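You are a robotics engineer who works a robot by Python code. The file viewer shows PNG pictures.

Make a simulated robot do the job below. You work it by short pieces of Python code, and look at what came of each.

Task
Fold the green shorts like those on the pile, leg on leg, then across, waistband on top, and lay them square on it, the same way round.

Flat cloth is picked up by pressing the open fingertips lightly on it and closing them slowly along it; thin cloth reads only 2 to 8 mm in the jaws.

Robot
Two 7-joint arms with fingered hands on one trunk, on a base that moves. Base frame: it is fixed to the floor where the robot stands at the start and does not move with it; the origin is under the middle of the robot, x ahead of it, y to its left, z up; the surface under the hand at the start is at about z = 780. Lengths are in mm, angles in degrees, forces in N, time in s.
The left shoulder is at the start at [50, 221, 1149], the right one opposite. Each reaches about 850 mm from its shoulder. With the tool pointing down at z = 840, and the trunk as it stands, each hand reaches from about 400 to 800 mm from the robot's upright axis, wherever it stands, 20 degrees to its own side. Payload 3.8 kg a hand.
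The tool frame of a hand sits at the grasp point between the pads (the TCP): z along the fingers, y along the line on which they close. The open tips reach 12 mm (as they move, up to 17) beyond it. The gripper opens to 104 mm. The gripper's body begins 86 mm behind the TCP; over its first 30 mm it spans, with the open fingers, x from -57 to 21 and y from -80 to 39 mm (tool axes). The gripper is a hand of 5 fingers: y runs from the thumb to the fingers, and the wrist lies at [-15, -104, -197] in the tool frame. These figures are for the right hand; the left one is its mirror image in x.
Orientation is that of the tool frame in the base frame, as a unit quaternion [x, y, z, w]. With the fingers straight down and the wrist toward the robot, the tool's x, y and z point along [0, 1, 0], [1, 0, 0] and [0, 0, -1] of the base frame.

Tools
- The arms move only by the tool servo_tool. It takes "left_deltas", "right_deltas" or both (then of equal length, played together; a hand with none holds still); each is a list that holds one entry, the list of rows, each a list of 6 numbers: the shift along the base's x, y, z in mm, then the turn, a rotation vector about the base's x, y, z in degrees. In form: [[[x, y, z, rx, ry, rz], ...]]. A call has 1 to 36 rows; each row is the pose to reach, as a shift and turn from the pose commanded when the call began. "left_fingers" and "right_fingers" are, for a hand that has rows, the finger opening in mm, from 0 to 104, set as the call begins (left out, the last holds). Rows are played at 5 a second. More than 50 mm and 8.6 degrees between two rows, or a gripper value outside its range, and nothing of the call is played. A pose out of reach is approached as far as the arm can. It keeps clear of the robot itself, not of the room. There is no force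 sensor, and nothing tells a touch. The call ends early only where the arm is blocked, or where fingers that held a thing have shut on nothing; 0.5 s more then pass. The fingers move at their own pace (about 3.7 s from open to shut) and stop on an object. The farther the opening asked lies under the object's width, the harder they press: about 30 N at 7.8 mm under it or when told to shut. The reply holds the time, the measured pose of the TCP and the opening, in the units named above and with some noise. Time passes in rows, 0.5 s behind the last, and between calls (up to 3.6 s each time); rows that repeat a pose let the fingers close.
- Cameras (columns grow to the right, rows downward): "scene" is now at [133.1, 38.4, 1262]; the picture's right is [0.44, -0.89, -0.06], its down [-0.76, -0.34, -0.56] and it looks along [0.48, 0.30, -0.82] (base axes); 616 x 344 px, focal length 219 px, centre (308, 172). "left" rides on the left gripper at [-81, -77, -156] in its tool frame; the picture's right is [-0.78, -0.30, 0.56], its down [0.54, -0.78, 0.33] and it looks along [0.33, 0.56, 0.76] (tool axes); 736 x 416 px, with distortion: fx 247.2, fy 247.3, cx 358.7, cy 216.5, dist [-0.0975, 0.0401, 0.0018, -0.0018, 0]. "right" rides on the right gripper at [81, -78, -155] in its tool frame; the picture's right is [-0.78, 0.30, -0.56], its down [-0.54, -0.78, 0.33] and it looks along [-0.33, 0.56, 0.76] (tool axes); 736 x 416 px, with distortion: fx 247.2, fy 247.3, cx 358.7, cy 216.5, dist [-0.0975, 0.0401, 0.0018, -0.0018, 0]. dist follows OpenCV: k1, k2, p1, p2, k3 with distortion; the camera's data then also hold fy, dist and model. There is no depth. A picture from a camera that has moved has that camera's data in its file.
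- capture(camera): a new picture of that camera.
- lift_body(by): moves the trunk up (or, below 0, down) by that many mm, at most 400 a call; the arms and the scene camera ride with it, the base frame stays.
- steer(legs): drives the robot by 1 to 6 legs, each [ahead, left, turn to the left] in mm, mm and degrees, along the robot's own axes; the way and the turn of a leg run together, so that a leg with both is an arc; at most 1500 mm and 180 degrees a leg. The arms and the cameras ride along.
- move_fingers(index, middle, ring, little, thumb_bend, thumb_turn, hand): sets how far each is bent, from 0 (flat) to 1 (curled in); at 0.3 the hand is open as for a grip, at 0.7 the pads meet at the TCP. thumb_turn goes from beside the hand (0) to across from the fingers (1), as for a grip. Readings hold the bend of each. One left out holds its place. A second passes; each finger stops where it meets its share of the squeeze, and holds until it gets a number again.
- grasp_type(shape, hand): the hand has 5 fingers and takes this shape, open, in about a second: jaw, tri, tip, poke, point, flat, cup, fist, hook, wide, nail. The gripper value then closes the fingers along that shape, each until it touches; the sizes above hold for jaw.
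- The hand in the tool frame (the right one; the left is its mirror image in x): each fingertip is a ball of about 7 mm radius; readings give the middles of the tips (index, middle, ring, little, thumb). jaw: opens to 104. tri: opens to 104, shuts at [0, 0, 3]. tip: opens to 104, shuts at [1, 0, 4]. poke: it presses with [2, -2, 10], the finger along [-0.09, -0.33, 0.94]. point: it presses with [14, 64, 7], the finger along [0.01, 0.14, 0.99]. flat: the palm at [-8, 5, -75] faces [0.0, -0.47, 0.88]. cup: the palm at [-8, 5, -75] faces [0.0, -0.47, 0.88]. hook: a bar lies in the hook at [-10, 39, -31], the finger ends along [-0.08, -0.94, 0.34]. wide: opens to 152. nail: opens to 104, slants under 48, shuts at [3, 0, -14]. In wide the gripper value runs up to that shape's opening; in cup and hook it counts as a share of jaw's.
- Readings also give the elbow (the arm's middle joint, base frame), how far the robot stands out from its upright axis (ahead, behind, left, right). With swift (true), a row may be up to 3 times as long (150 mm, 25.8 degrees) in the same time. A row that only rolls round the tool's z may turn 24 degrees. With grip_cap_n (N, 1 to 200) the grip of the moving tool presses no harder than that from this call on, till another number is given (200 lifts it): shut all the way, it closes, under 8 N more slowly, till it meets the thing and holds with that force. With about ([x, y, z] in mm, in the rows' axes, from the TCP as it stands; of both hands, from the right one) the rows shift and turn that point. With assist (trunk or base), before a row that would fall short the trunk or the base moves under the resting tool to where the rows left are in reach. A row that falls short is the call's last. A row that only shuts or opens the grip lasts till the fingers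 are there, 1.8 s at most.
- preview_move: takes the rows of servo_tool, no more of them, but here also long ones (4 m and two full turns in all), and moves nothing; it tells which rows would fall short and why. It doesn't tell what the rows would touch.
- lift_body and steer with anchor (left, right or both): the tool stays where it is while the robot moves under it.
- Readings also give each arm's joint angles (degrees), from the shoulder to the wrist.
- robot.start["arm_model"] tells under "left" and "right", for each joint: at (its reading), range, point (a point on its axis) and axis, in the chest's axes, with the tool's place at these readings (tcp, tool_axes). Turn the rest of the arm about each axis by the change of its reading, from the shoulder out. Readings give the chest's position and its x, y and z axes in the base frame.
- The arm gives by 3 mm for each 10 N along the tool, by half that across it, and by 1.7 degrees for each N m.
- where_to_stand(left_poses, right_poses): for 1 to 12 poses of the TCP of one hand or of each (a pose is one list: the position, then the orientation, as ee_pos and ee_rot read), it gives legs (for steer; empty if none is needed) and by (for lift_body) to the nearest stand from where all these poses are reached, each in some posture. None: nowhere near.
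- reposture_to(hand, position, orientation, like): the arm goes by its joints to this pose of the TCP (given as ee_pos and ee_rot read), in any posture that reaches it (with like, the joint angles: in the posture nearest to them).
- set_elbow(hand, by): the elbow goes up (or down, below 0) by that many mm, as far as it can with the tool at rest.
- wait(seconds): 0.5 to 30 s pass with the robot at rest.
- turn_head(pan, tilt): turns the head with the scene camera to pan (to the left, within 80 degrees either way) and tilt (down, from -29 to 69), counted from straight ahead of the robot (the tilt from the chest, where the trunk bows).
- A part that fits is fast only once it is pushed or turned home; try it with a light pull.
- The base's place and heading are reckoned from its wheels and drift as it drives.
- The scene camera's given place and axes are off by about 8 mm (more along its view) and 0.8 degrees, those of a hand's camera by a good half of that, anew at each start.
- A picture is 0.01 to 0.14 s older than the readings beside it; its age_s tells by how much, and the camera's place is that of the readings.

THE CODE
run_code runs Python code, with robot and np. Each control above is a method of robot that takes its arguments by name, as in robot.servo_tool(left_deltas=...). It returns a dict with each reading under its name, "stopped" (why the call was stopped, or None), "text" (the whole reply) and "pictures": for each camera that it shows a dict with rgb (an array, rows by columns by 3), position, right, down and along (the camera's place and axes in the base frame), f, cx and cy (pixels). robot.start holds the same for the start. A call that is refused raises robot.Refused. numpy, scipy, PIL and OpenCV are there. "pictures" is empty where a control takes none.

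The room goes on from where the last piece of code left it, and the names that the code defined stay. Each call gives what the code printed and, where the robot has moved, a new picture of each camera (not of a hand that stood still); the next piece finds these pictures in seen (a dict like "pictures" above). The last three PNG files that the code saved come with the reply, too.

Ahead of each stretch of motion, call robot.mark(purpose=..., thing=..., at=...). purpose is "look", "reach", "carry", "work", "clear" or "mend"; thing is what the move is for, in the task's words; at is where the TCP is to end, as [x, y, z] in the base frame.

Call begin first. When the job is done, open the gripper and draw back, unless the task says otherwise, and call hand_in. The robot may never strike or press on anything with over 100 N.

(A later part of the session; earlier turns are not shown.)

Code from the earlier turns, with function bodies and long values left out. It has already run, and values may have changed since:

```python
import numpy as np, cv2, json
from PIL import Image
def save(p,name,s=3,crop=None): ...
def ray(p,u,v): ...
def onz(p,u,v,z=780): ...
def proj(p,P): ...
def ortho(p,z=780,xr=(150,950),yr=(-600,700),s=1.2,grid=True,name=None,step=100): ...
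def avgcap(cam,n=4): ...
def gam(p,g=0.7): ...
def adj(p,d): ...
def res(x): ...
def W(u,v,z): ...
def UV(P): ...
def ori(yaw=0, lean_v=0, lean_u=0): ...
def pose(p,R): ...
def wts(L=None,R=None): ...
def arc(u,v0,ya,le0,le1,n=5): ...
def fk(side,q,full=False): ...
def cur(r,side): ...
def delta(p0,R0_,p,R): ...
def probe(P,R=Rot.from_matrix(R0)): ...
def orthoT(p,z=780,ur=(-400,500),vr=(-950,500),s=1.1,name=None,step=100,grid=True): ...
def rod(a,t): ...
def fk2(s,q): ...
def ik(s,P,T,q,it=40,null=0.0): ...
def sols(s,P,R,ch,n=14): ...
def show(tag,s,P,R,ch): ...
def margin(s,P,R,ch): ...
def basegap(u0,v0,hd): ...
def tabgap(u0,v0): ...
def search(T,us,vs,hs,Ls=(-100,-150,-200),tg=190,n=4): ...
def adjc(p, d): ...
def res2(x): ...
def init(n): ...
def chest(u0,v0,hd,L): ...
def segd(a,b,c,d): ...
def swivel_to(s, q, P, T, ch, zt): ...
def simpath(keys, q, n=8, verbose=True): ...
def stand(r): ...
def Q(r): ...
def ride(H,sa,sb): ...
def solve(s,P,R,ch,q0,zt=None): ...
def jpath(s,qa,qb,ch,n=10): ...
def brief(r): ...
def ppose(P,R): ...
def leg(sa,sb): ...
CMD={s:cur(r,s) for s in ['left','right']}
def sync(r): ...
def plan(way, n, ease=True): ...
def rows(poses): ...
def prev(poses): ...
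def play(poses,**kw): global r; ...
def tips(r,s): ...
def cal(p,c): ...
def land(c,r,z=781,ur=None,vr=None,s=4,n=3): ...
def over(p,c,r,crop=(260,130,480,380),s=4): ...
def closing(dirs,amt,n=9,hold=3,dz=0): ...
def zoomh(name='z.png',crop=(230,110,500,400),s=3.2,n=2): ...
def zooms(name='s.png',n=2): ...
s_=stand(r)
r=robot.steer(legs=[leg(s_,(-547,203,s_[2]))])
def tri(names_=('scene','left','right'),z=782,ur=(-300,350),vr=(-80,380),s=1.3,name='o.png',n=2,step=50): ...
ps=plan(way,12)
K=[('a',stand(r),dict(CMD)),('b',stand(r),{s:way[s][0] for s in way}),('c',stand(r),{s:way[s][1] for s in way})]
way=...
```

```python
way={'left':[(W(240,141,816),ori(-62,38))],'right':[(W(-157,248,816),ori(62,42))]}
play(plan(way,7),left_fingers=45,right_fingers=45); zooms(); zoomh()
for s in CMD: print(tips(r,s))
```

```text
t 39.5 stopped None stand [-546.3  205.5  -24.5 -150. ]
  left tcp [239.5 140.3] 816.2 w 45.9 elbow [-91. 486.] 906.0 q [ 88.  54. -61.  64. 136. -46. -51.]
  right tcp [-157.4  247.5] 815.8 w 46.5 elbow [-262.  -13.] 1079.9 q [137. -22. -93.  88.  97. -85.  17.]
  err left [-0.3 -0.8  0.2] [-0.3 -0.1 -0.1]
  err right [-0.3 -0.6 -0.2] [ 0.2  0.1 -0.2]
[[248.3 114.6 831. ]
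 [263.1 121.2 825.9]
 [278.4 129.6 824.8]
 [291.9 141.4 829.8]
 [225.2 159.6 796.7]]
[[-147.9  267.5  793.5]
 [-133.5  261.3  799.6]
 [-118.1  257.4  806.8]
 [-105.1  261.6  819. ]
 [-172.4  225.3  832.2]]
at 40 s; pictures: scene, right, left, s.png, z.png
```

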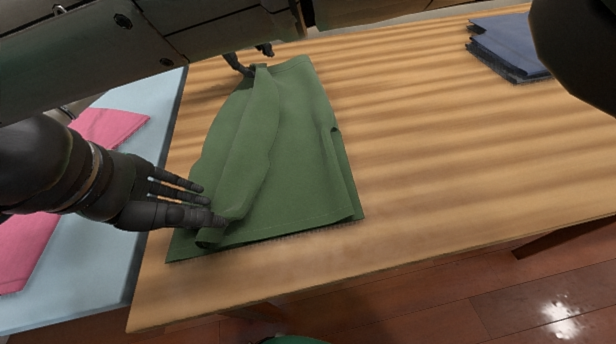

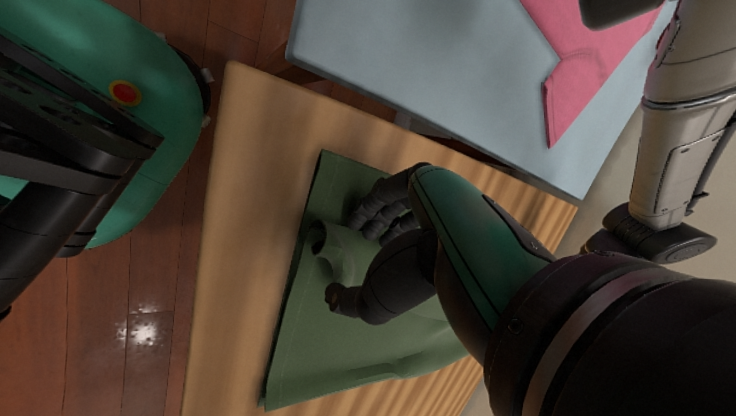

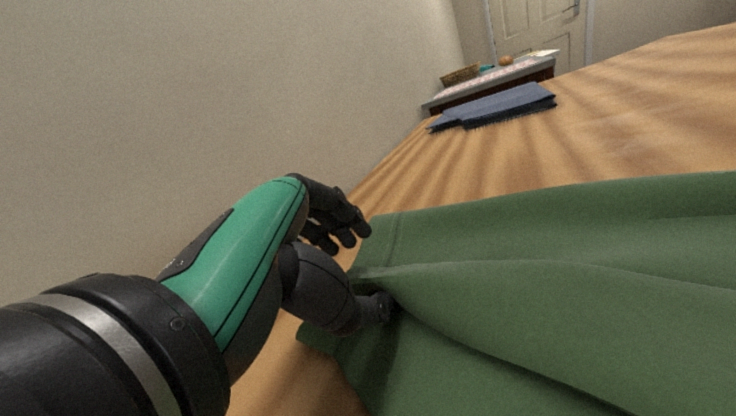

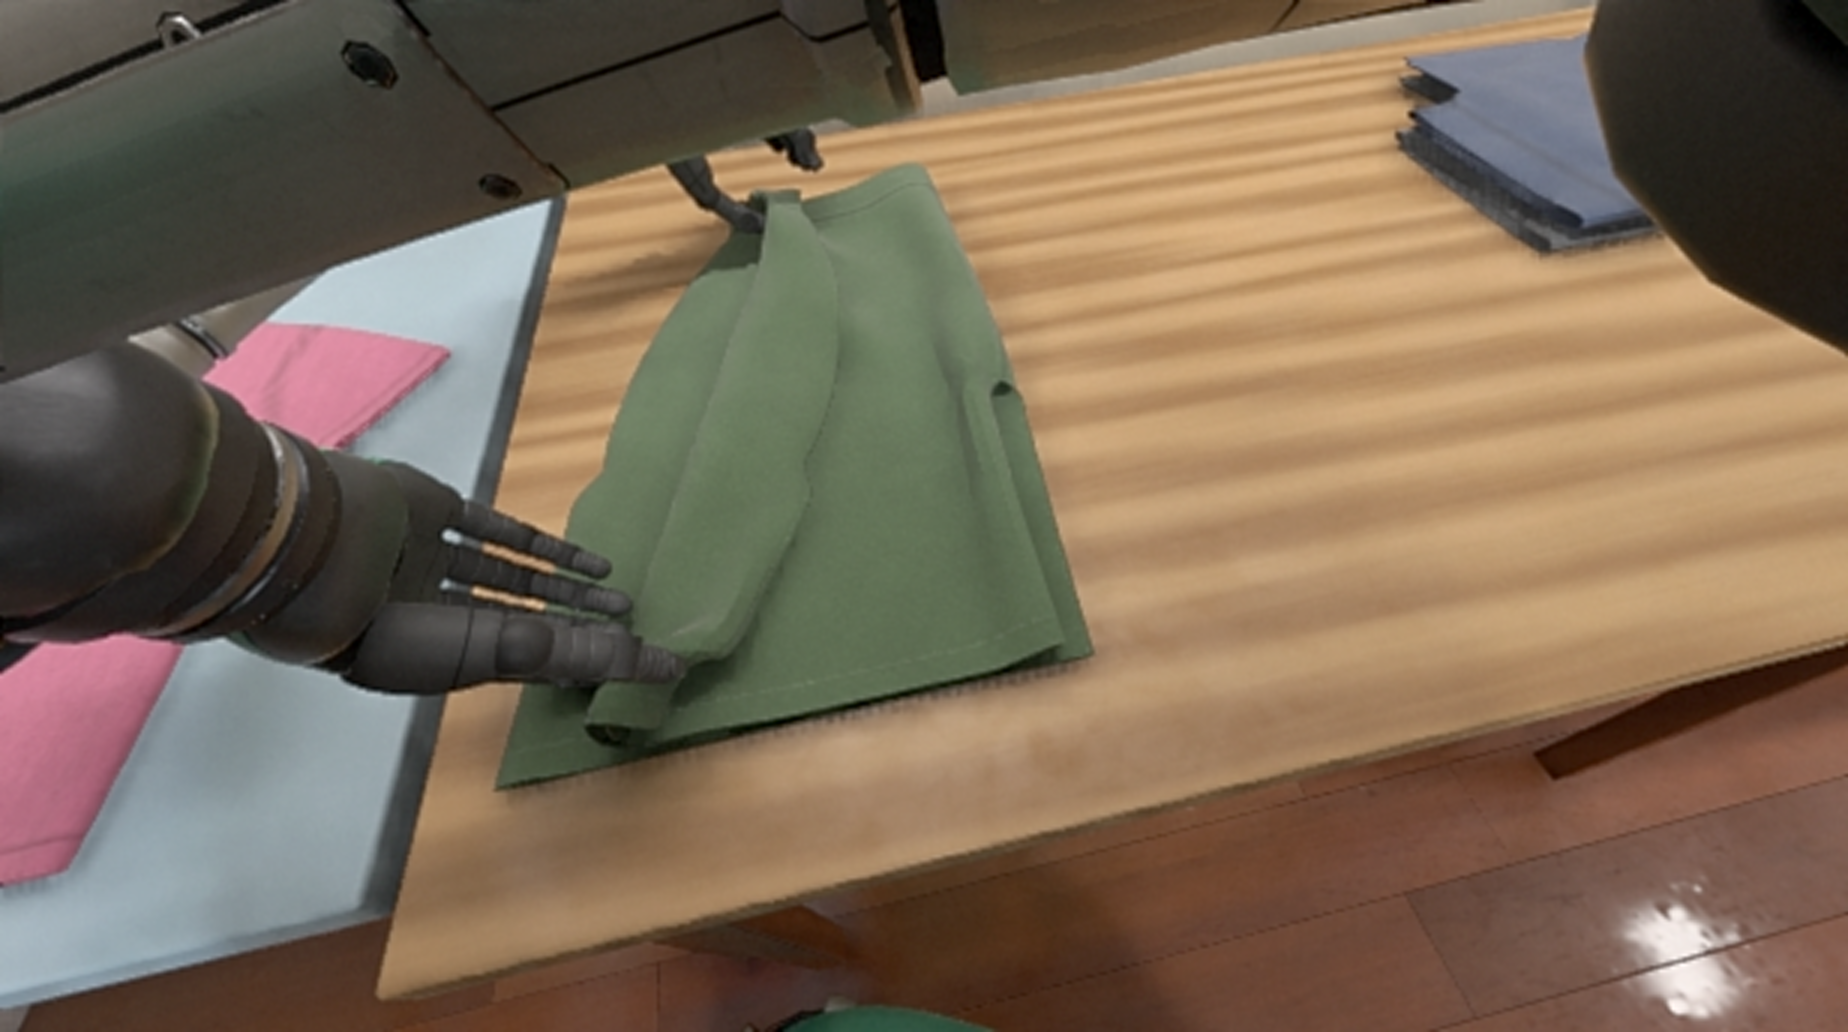

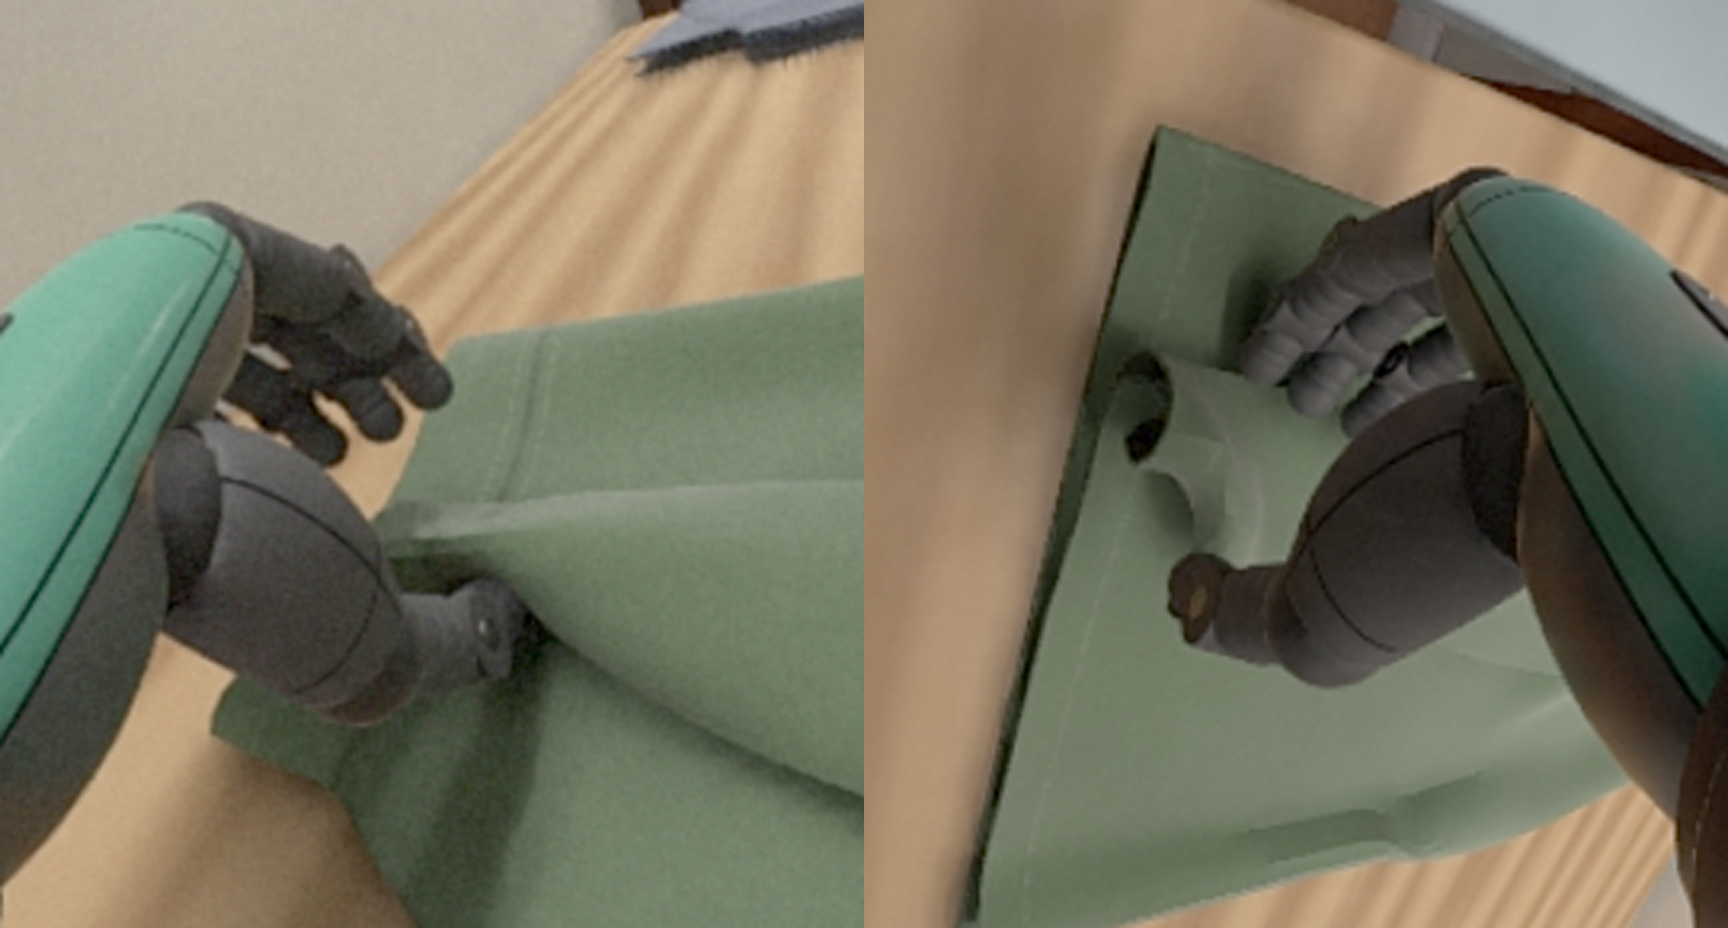

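```python
robot.mark(purpose='mend',thing='turned-back edge of the upper leg',at=W(150,290,798).tolist())
way={'left':[(W(236,152,850),ori(-55,30)),(W(150,92,860),ori(-8,0,-1))],'right':[(W(-155,250,852),ori(55,32)),(W(-92,135,860),ori(5,0,-1))]}
ps=plan(way,14)
sC=(-530,140,0,-150)
K=[('a',stand(r),dict(CMD)),('b',stand(r),{s:way[s][0] for s in way}),('c',stand(r),{s:way[s][1] for s in way}),('base',sC,{s:way[s][1] for s in way}),
('down',sC,{'left':(W(150,92,798),ori(-8)),'right':(W(-92,135,798),ori(5))}),('swept',sC,{'left':(W(150,290,798),ori(-8)),'right':(W(-92,335,798),ori(5))})]
simpath(K,Q(r)); prev(ps)
```

```text
a arm gap 138
    left err 0 [ 88.  54. -61.  64. 136. -46. -51.] elbow [-93. 483.] 907 min 907
    right err 20 [122. -20. -85.  89.  82. -96.  19.] elbow [-245.  -35.] 1023 min 1023
b arm gap 137
    left err 0 [ 99.  58. -70.  71. 123. -45. -29.] elbow [-94. 499.] 943 min 912
    right err 7 [136. -16. -87.  93.  93. -84.  25.] elbow [-263.  -49.] 1086 min 1052
c arm gap 172
    left err 0 [125.  43. -94.  93.  65. -80.  68.] elbow [-70. 428.] 1025 min 957
    right err 0 [133.  15. -92. 116.  73. -73.  78.] elbow [-309. -198.] 1079 min 1079
base arm gap 159
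    left err 0 [123.  13. -91.  76.  68. -73.  59.] elbow [-130.  399.] 1029 min 1026
    right err 0 [138.  33. -94. 133.  75. -86.  97.] elbow [-181. -217.] 1085 min 1081
down arm gap 161
    left err 0 [118.  14. -95.  77.  65. -68.  62.] elbow [-126.  400.] 1002 min 1002
    right err 0 [ 132.   32. -102.  135.   65.  -83.  102.] elbow [-167. -211.] 1060 min 1060
swept arm gap 144
    left err 0 [118.  45. -95.  94.  68. -62.  48.] elbow [-190.  547.] 996 min 996
    right err 0 [129.  -8. -97.  98.  69. -86. 104.] elbow [-143.   -9.] 1053 min 1053
every row is in reach
at 40 s; pictures: scene
```

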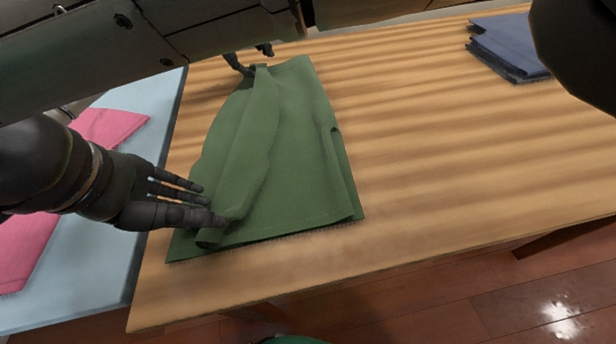

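```python
play(ps,left_fingers=104,right_fingers=104)
r=robot.steer(legs=[leg(stand(r),sC)],anchor='both'); sync(r); brief(r)
zooms(); PP=tri(ur=(-280,340),vr=(-60,400),z=788)
for s in CMD: print(tips(r,s))
```

```text
t 42.9 stopped None stand [-546.3  205.5  -24.5 -150. ]
  left tcp [150.   91.1] 860.7 w 100.1 elbow [-68. 428.] 1025.1 q [126.  43. -94.  93.  65. -80.  68.]
  right tcp [-92.2 134.4] 860.5 w 96.4 elbow [-315. -196.] 1089.0 q [136.  16. -94. 117.  75. -71.  78.]
  err left [ 0.2 -0.9  0.7] [-0.   0.  -0.1]
  err right [-0.  -0.6  0.5] [ 0.1 -0.1 -0.1]
t 47.1 stopped None stand [-525.7  141.8   -0.4 -150. ]
  left tcp [149.   88.9] 859.3 w 100.1 elbow [-128.  398.] 1025.1 q [122.  13. -90.  76.  68. -73.  59.]
  right tcp [-93.3 133.1] 859.8 w 96.4 elbow [-191. -216.] 1098.0 q [141.  33. -97. 134.  77. -84.  97.]
[[206.6  74.7 856.8]
 [209.2  91.3 856.5]
 [212.6 108.2 860.9]
 [210.6 123.4 879.9]
 [ 89.8  97.7 857.2]]
[[ -37.1  144.3  857.6]
 [ -34.   127.3  857.1]
 [ -32.7  109.8  860.2]
 [ -33.5   94.8  880.2]
 [-152.5  128.2  857.2]]
at 48 s; pictures: scene, right, left, s.png, o.png
```

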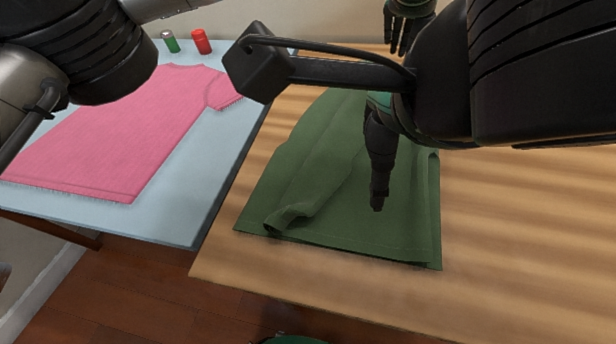

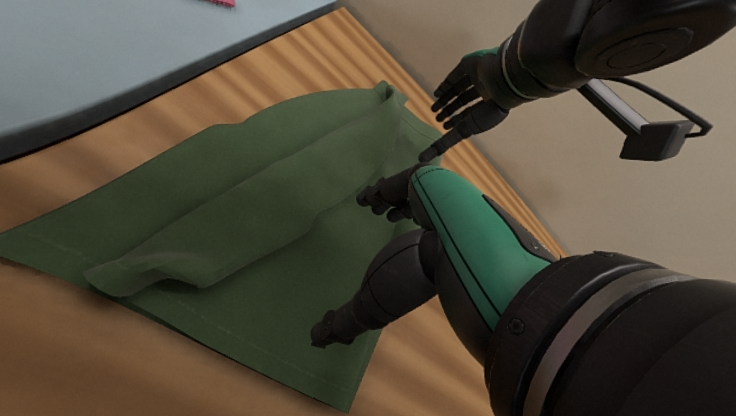

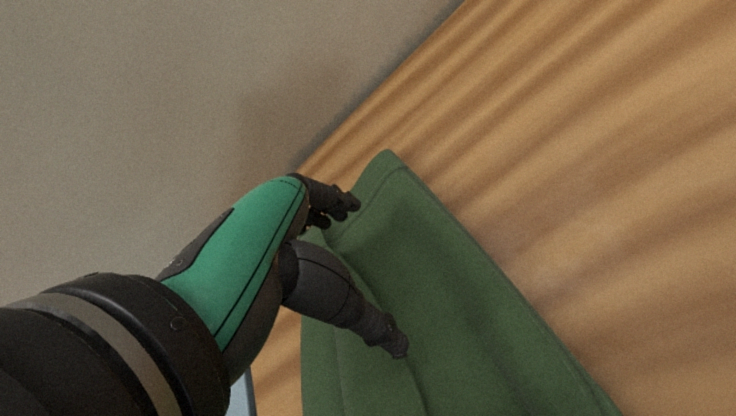

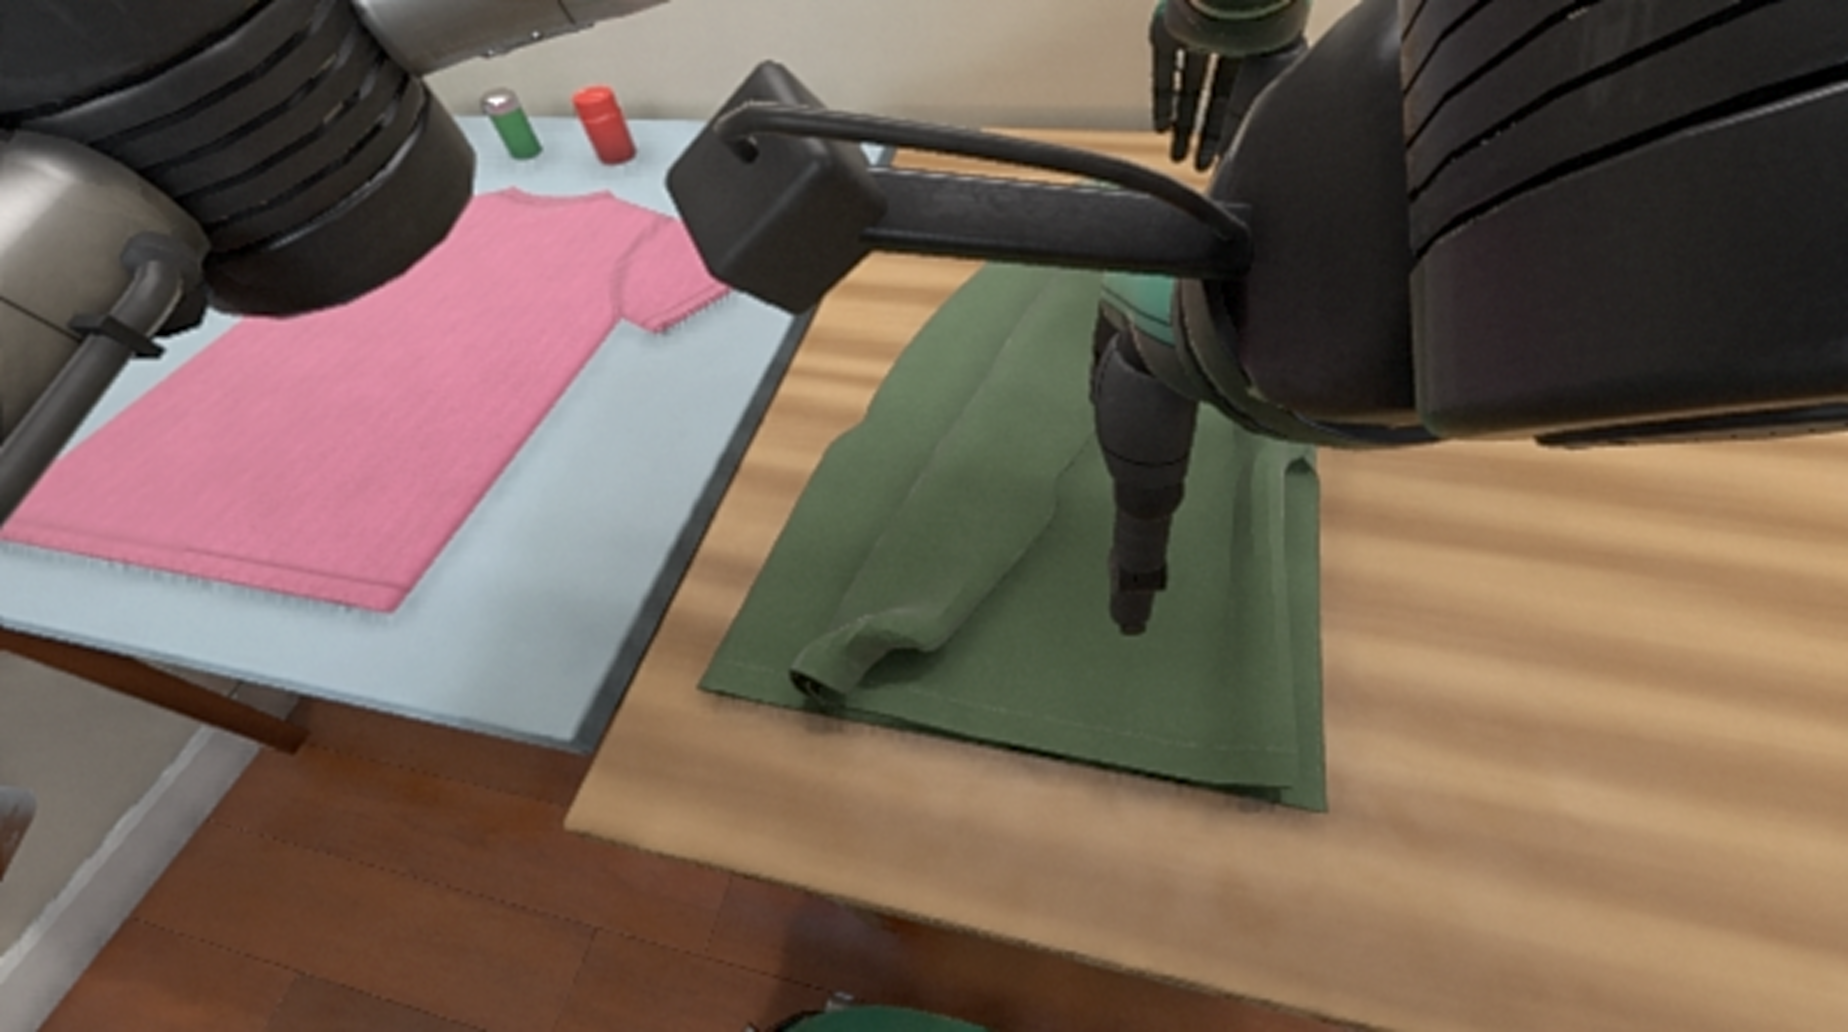

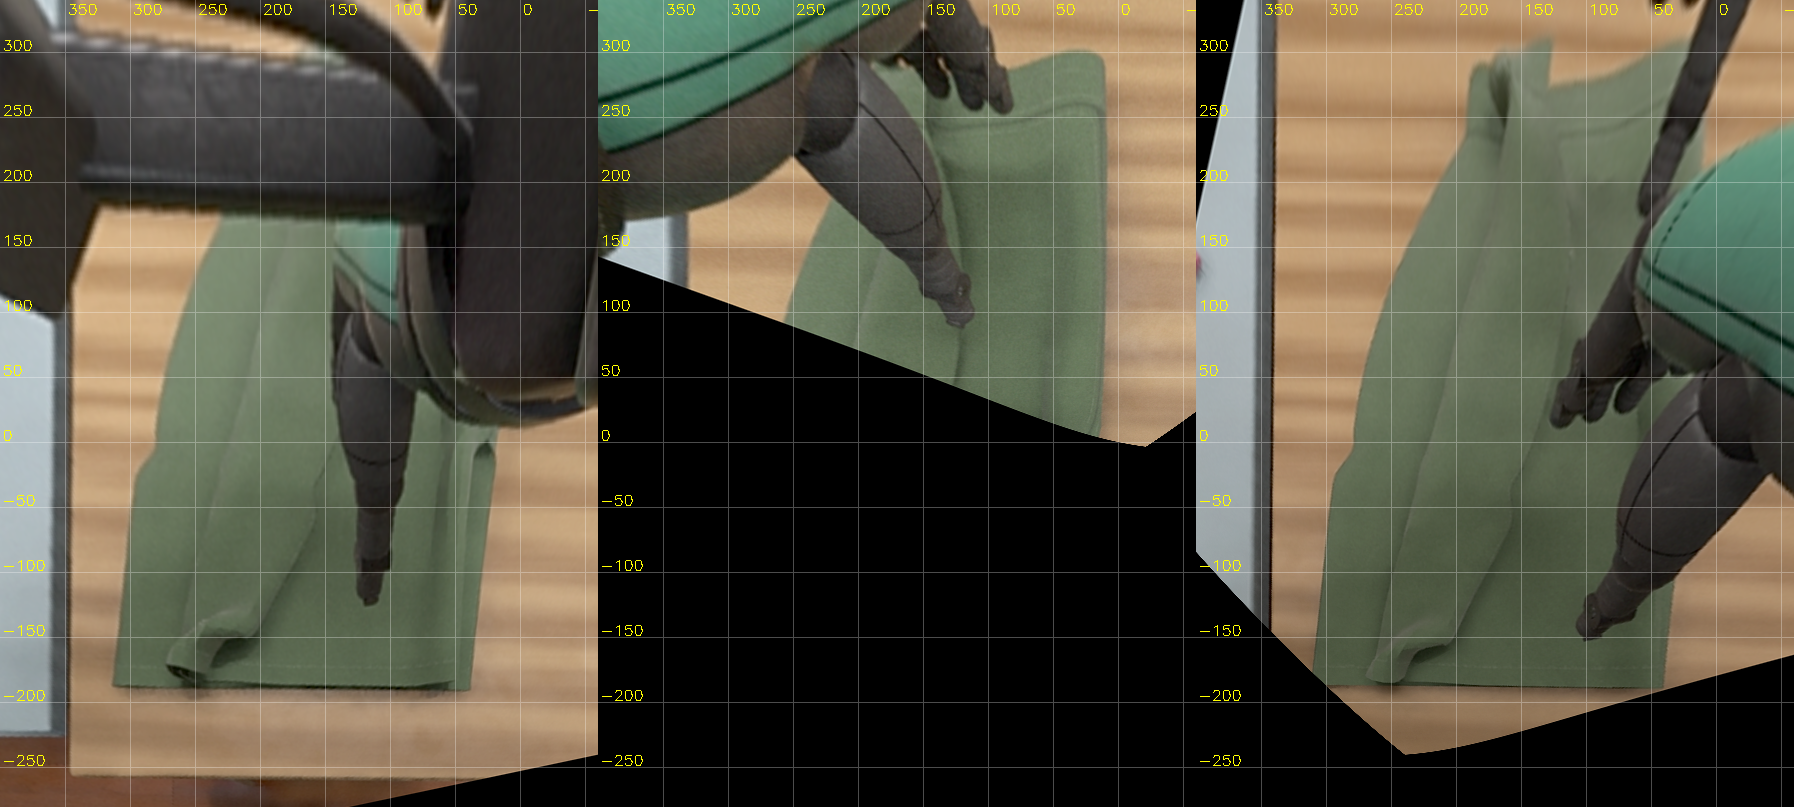

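```python
oL,oR=ori(-8,0,-1),ori(5,0,-1)
way={'left':[(W(158,88,803),oL),(W(158,103,797.5),oL),(W(158,185,797.5),oL)],'right':[(W(-93,133,803),oR),(W(-93,148,797.5),oR),(W(-93,240,797.5),oR)]}
ps=plan(way,13)
if prev(ps):
    play(ps); zooms(); PP=tri(ur=(-280,340),vr=(-60,400),z=788); zoomh()
```

```text
every row is in reach
t 53.2 stopped None stand [-525.7  141.8   -0.4 -150. ]
  left tcp [157.9 185. ] 797.4 w 100.1 elbow [-145.  477.] 995.1 q [117.  29. -94.  87.  64. -66.  57.]
  right tcp [-92.6 240.6] 797.8 w 96.4 elbow [-143.  -97.] 1075.1 q [ 133.    9. -100.  118.   69.  -84.  108.]
  err left [-0.1 -0.1 -0.1] [ 0.1  0.1 -0.3]
  err right [0.3 0.7 0.3] [-0.2 -0.  -0.2]
at 55 s; pictures: scene, right, left, s.png, o.png, z.png
```

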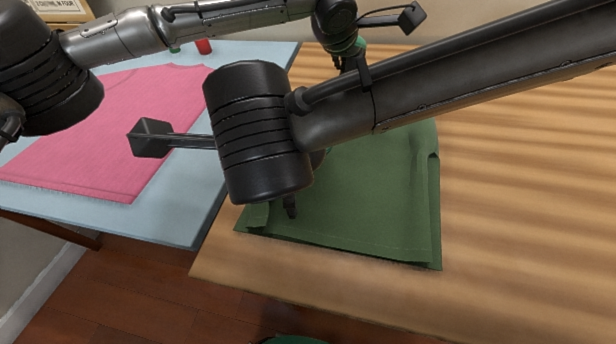

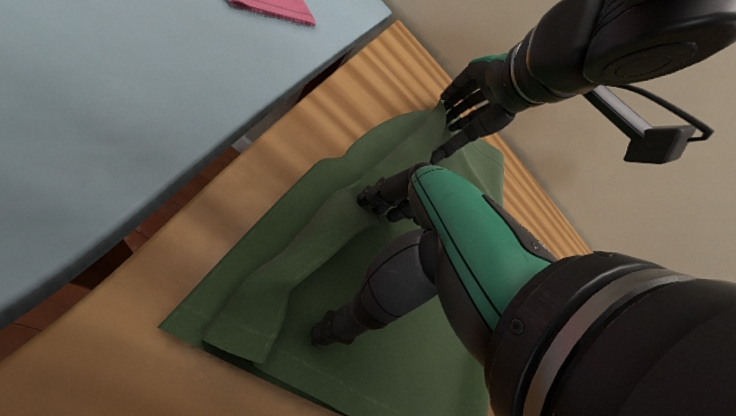

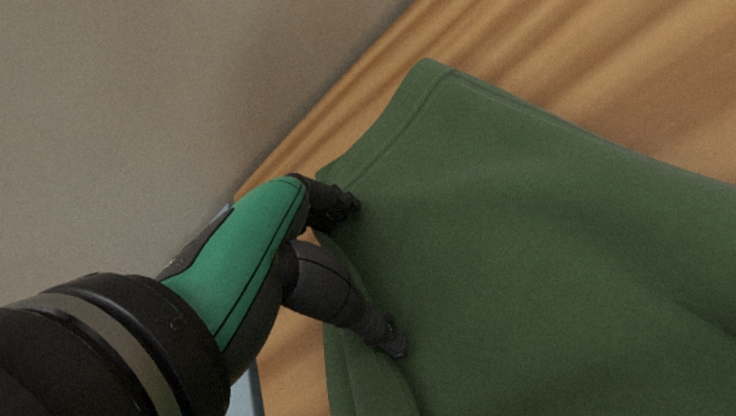

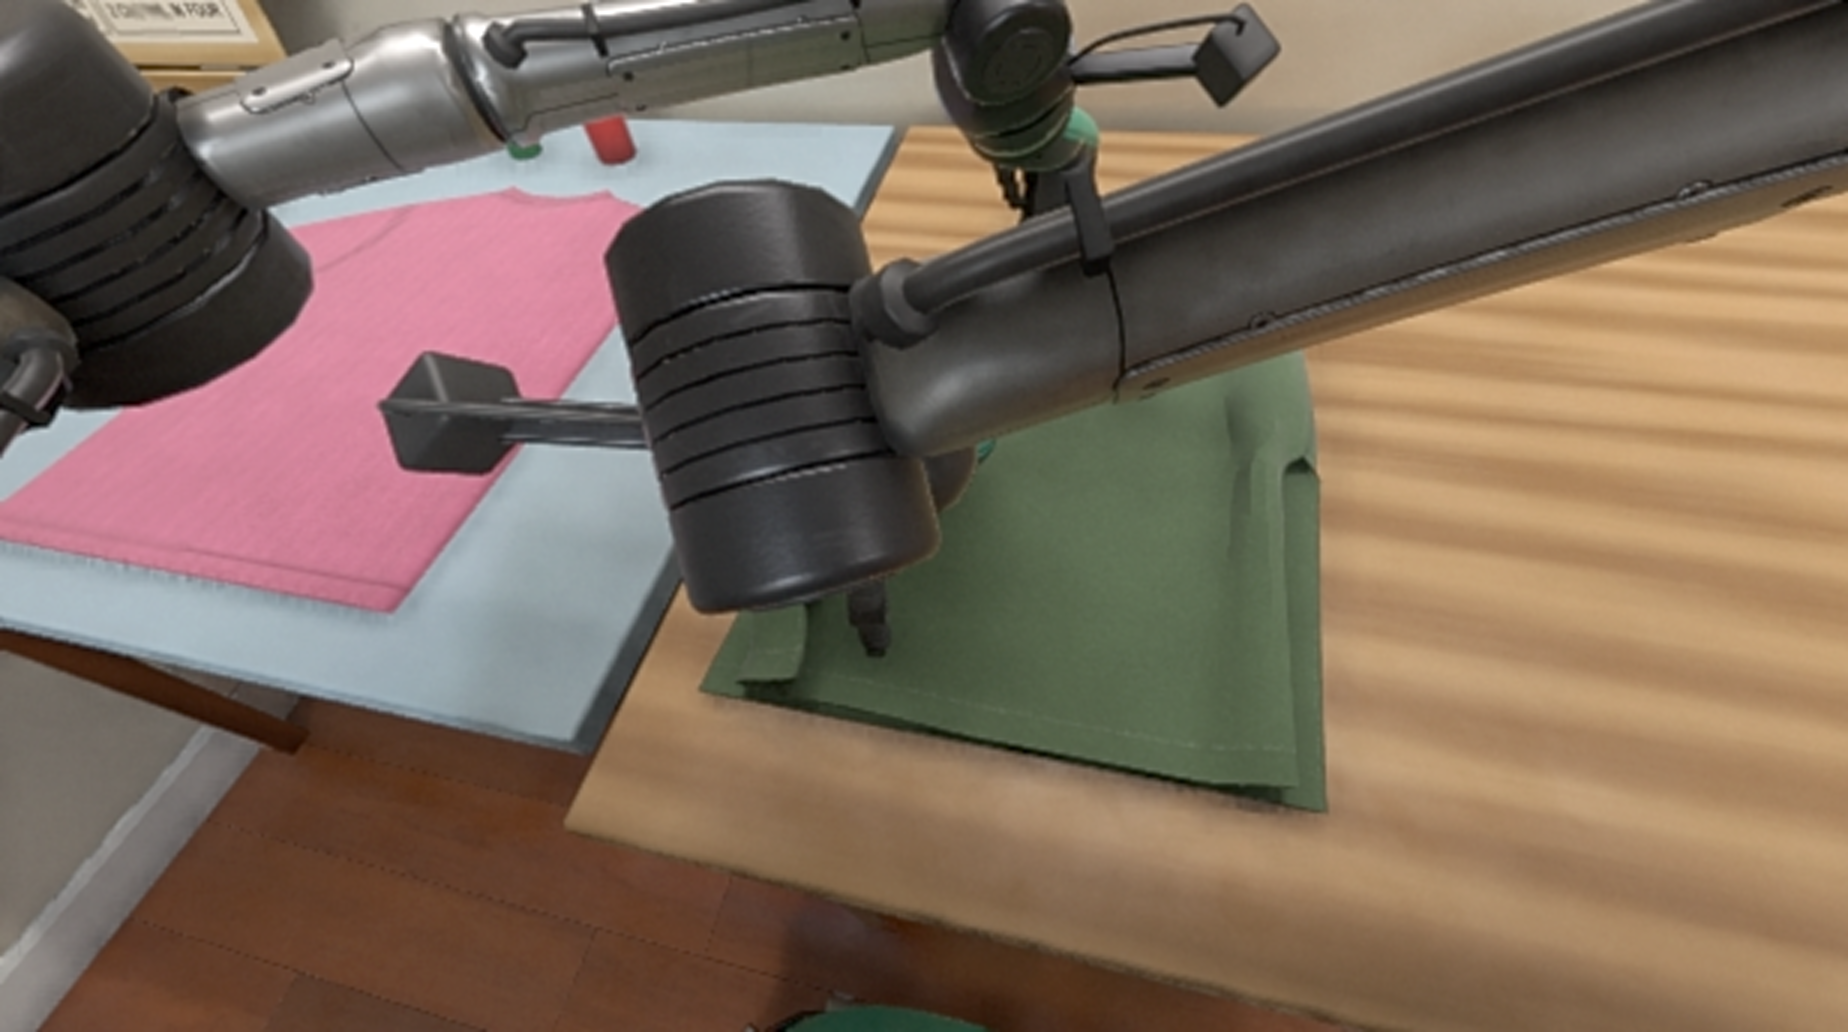

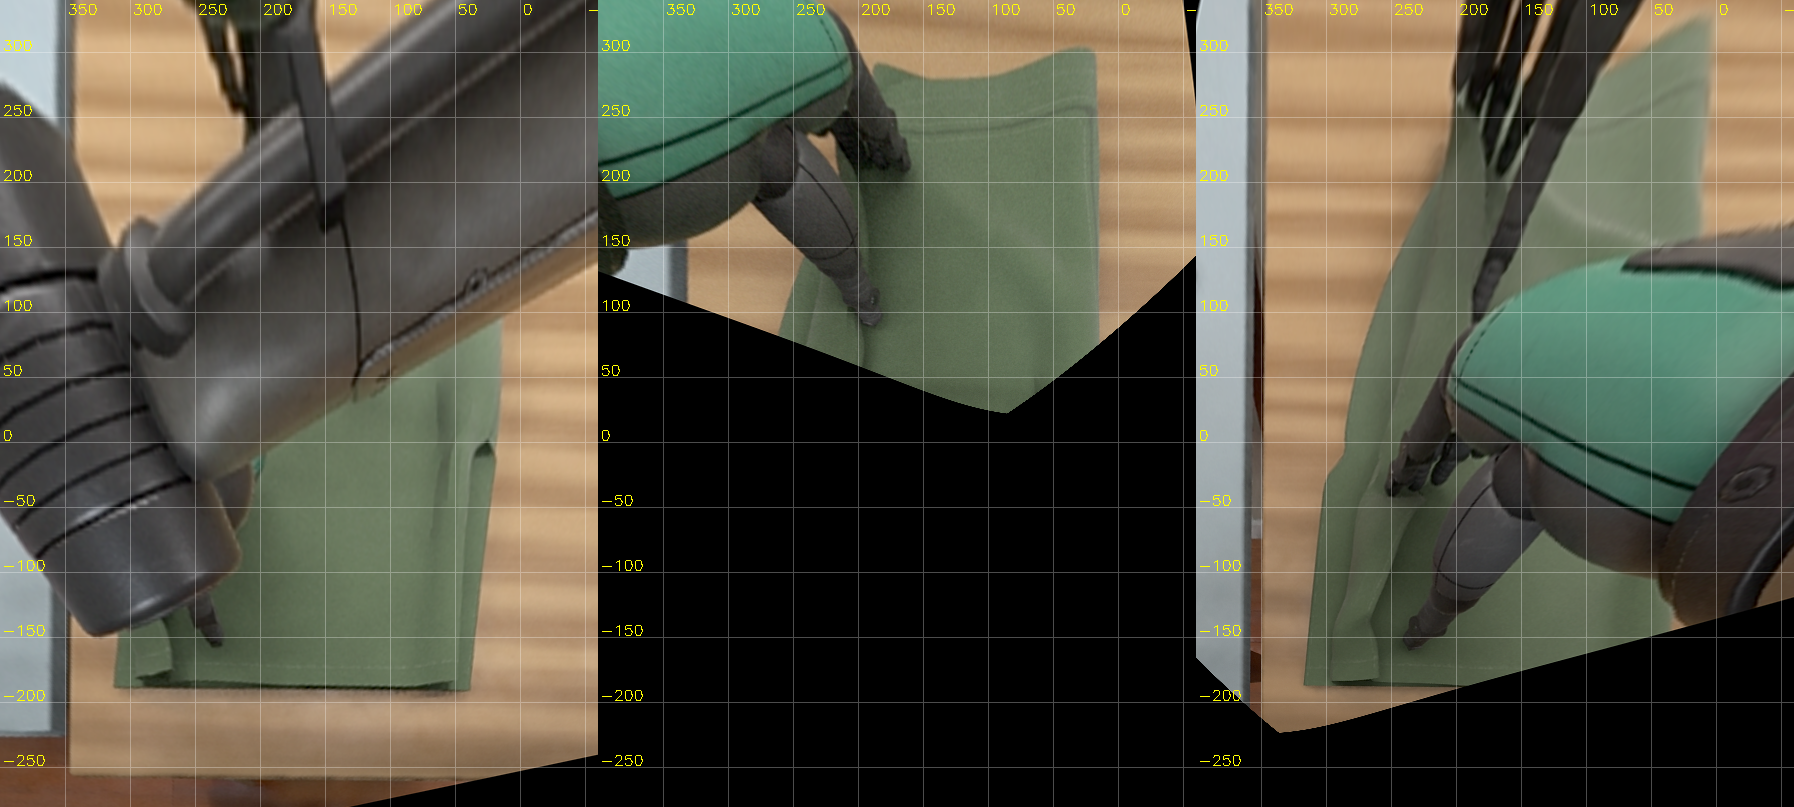

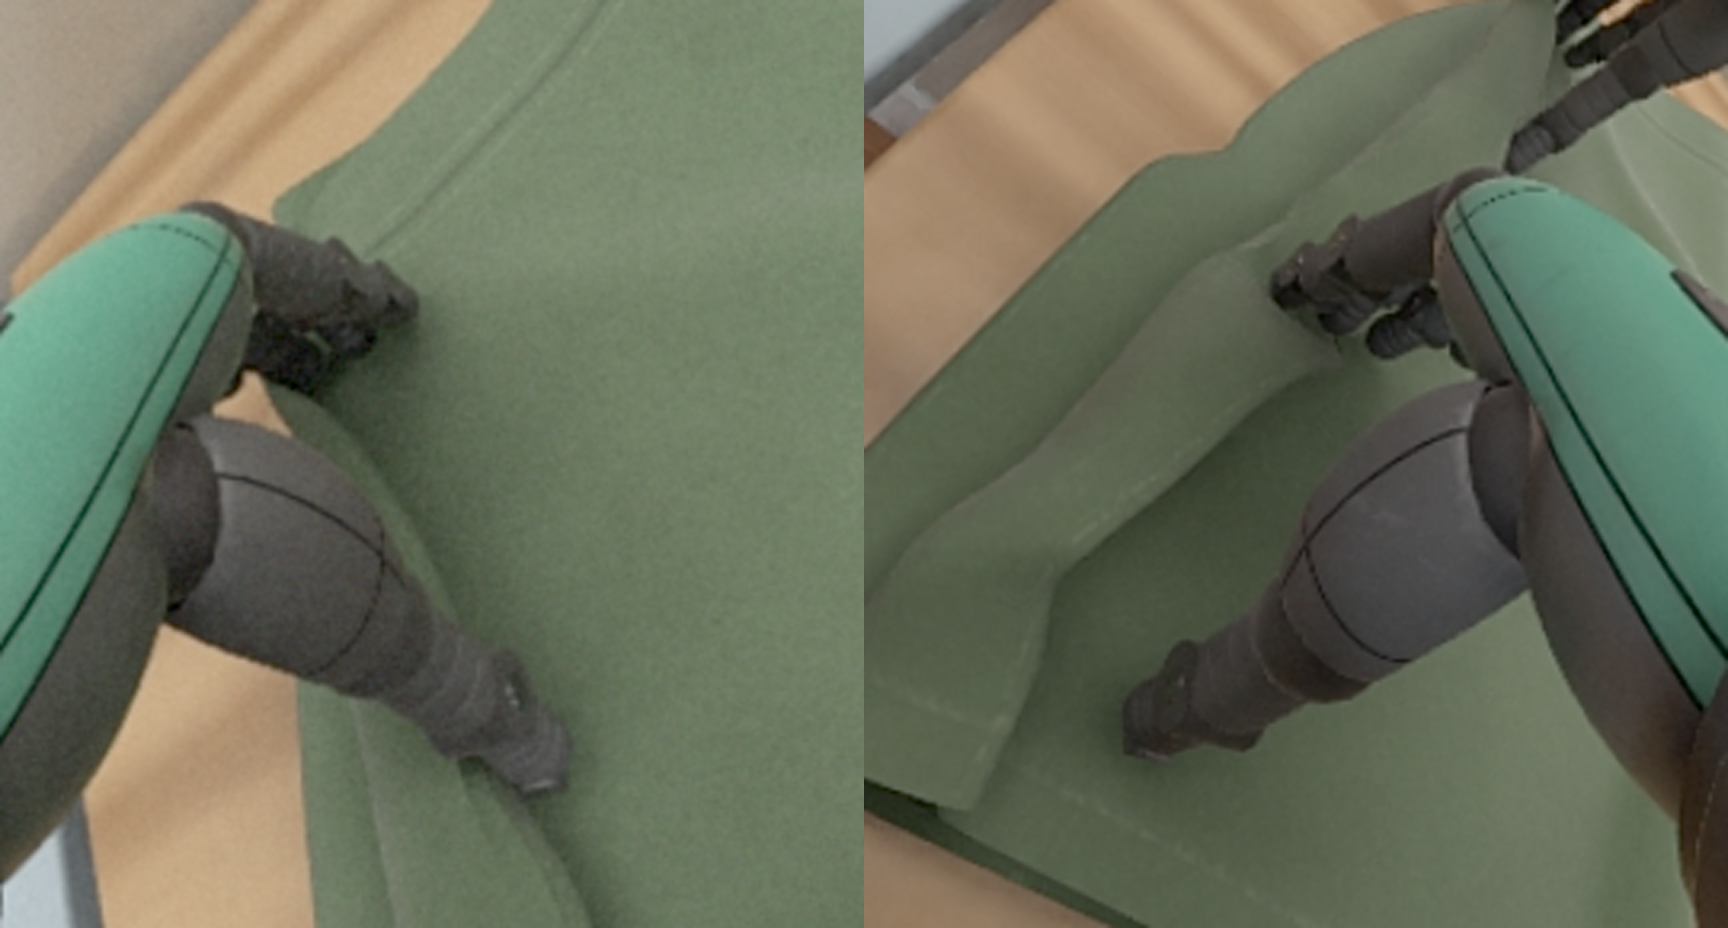

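```python
way={'left':[(W(156,215,799),oL),(W(152,272,799),oL),(W(152,285,825),oL)],'right':[(W(-93,272,798),oR),(W(-93,328,798),oR),(W(-93,338,825),oR)]}
ps=plan(way,10)
if prev(ps):
    play(ps); zooms(); PP=tri(ur=(-280,340),vr=(-60,400),z=786); zoomh()
```

```text
every row is in reach
t 59.3 stopped None stand [-525.7  141.8   -0.4 -150. ]
  left tcp [152.1 285.2] 824.4 w 100.1 elbow [-186.  546.] 1003.0 q [120.  45. -93.  94.  69. -65.  47.]
  right tcp [-93.2 337.7] 825.7 w 96.4 elbow [-140.   -9.] 1040.0 q [125.  -8. -90.  98.  66. -93. 101.]
  err left [ 0.1  0.2 -0.6] [-0.   0.2 -0.2]
  err right [-0.1 -0.3  0.7] [-0.  -0.1 -0.1]
at 61 s; pictures: scene, right, left, s.png, o.png, z.png
```

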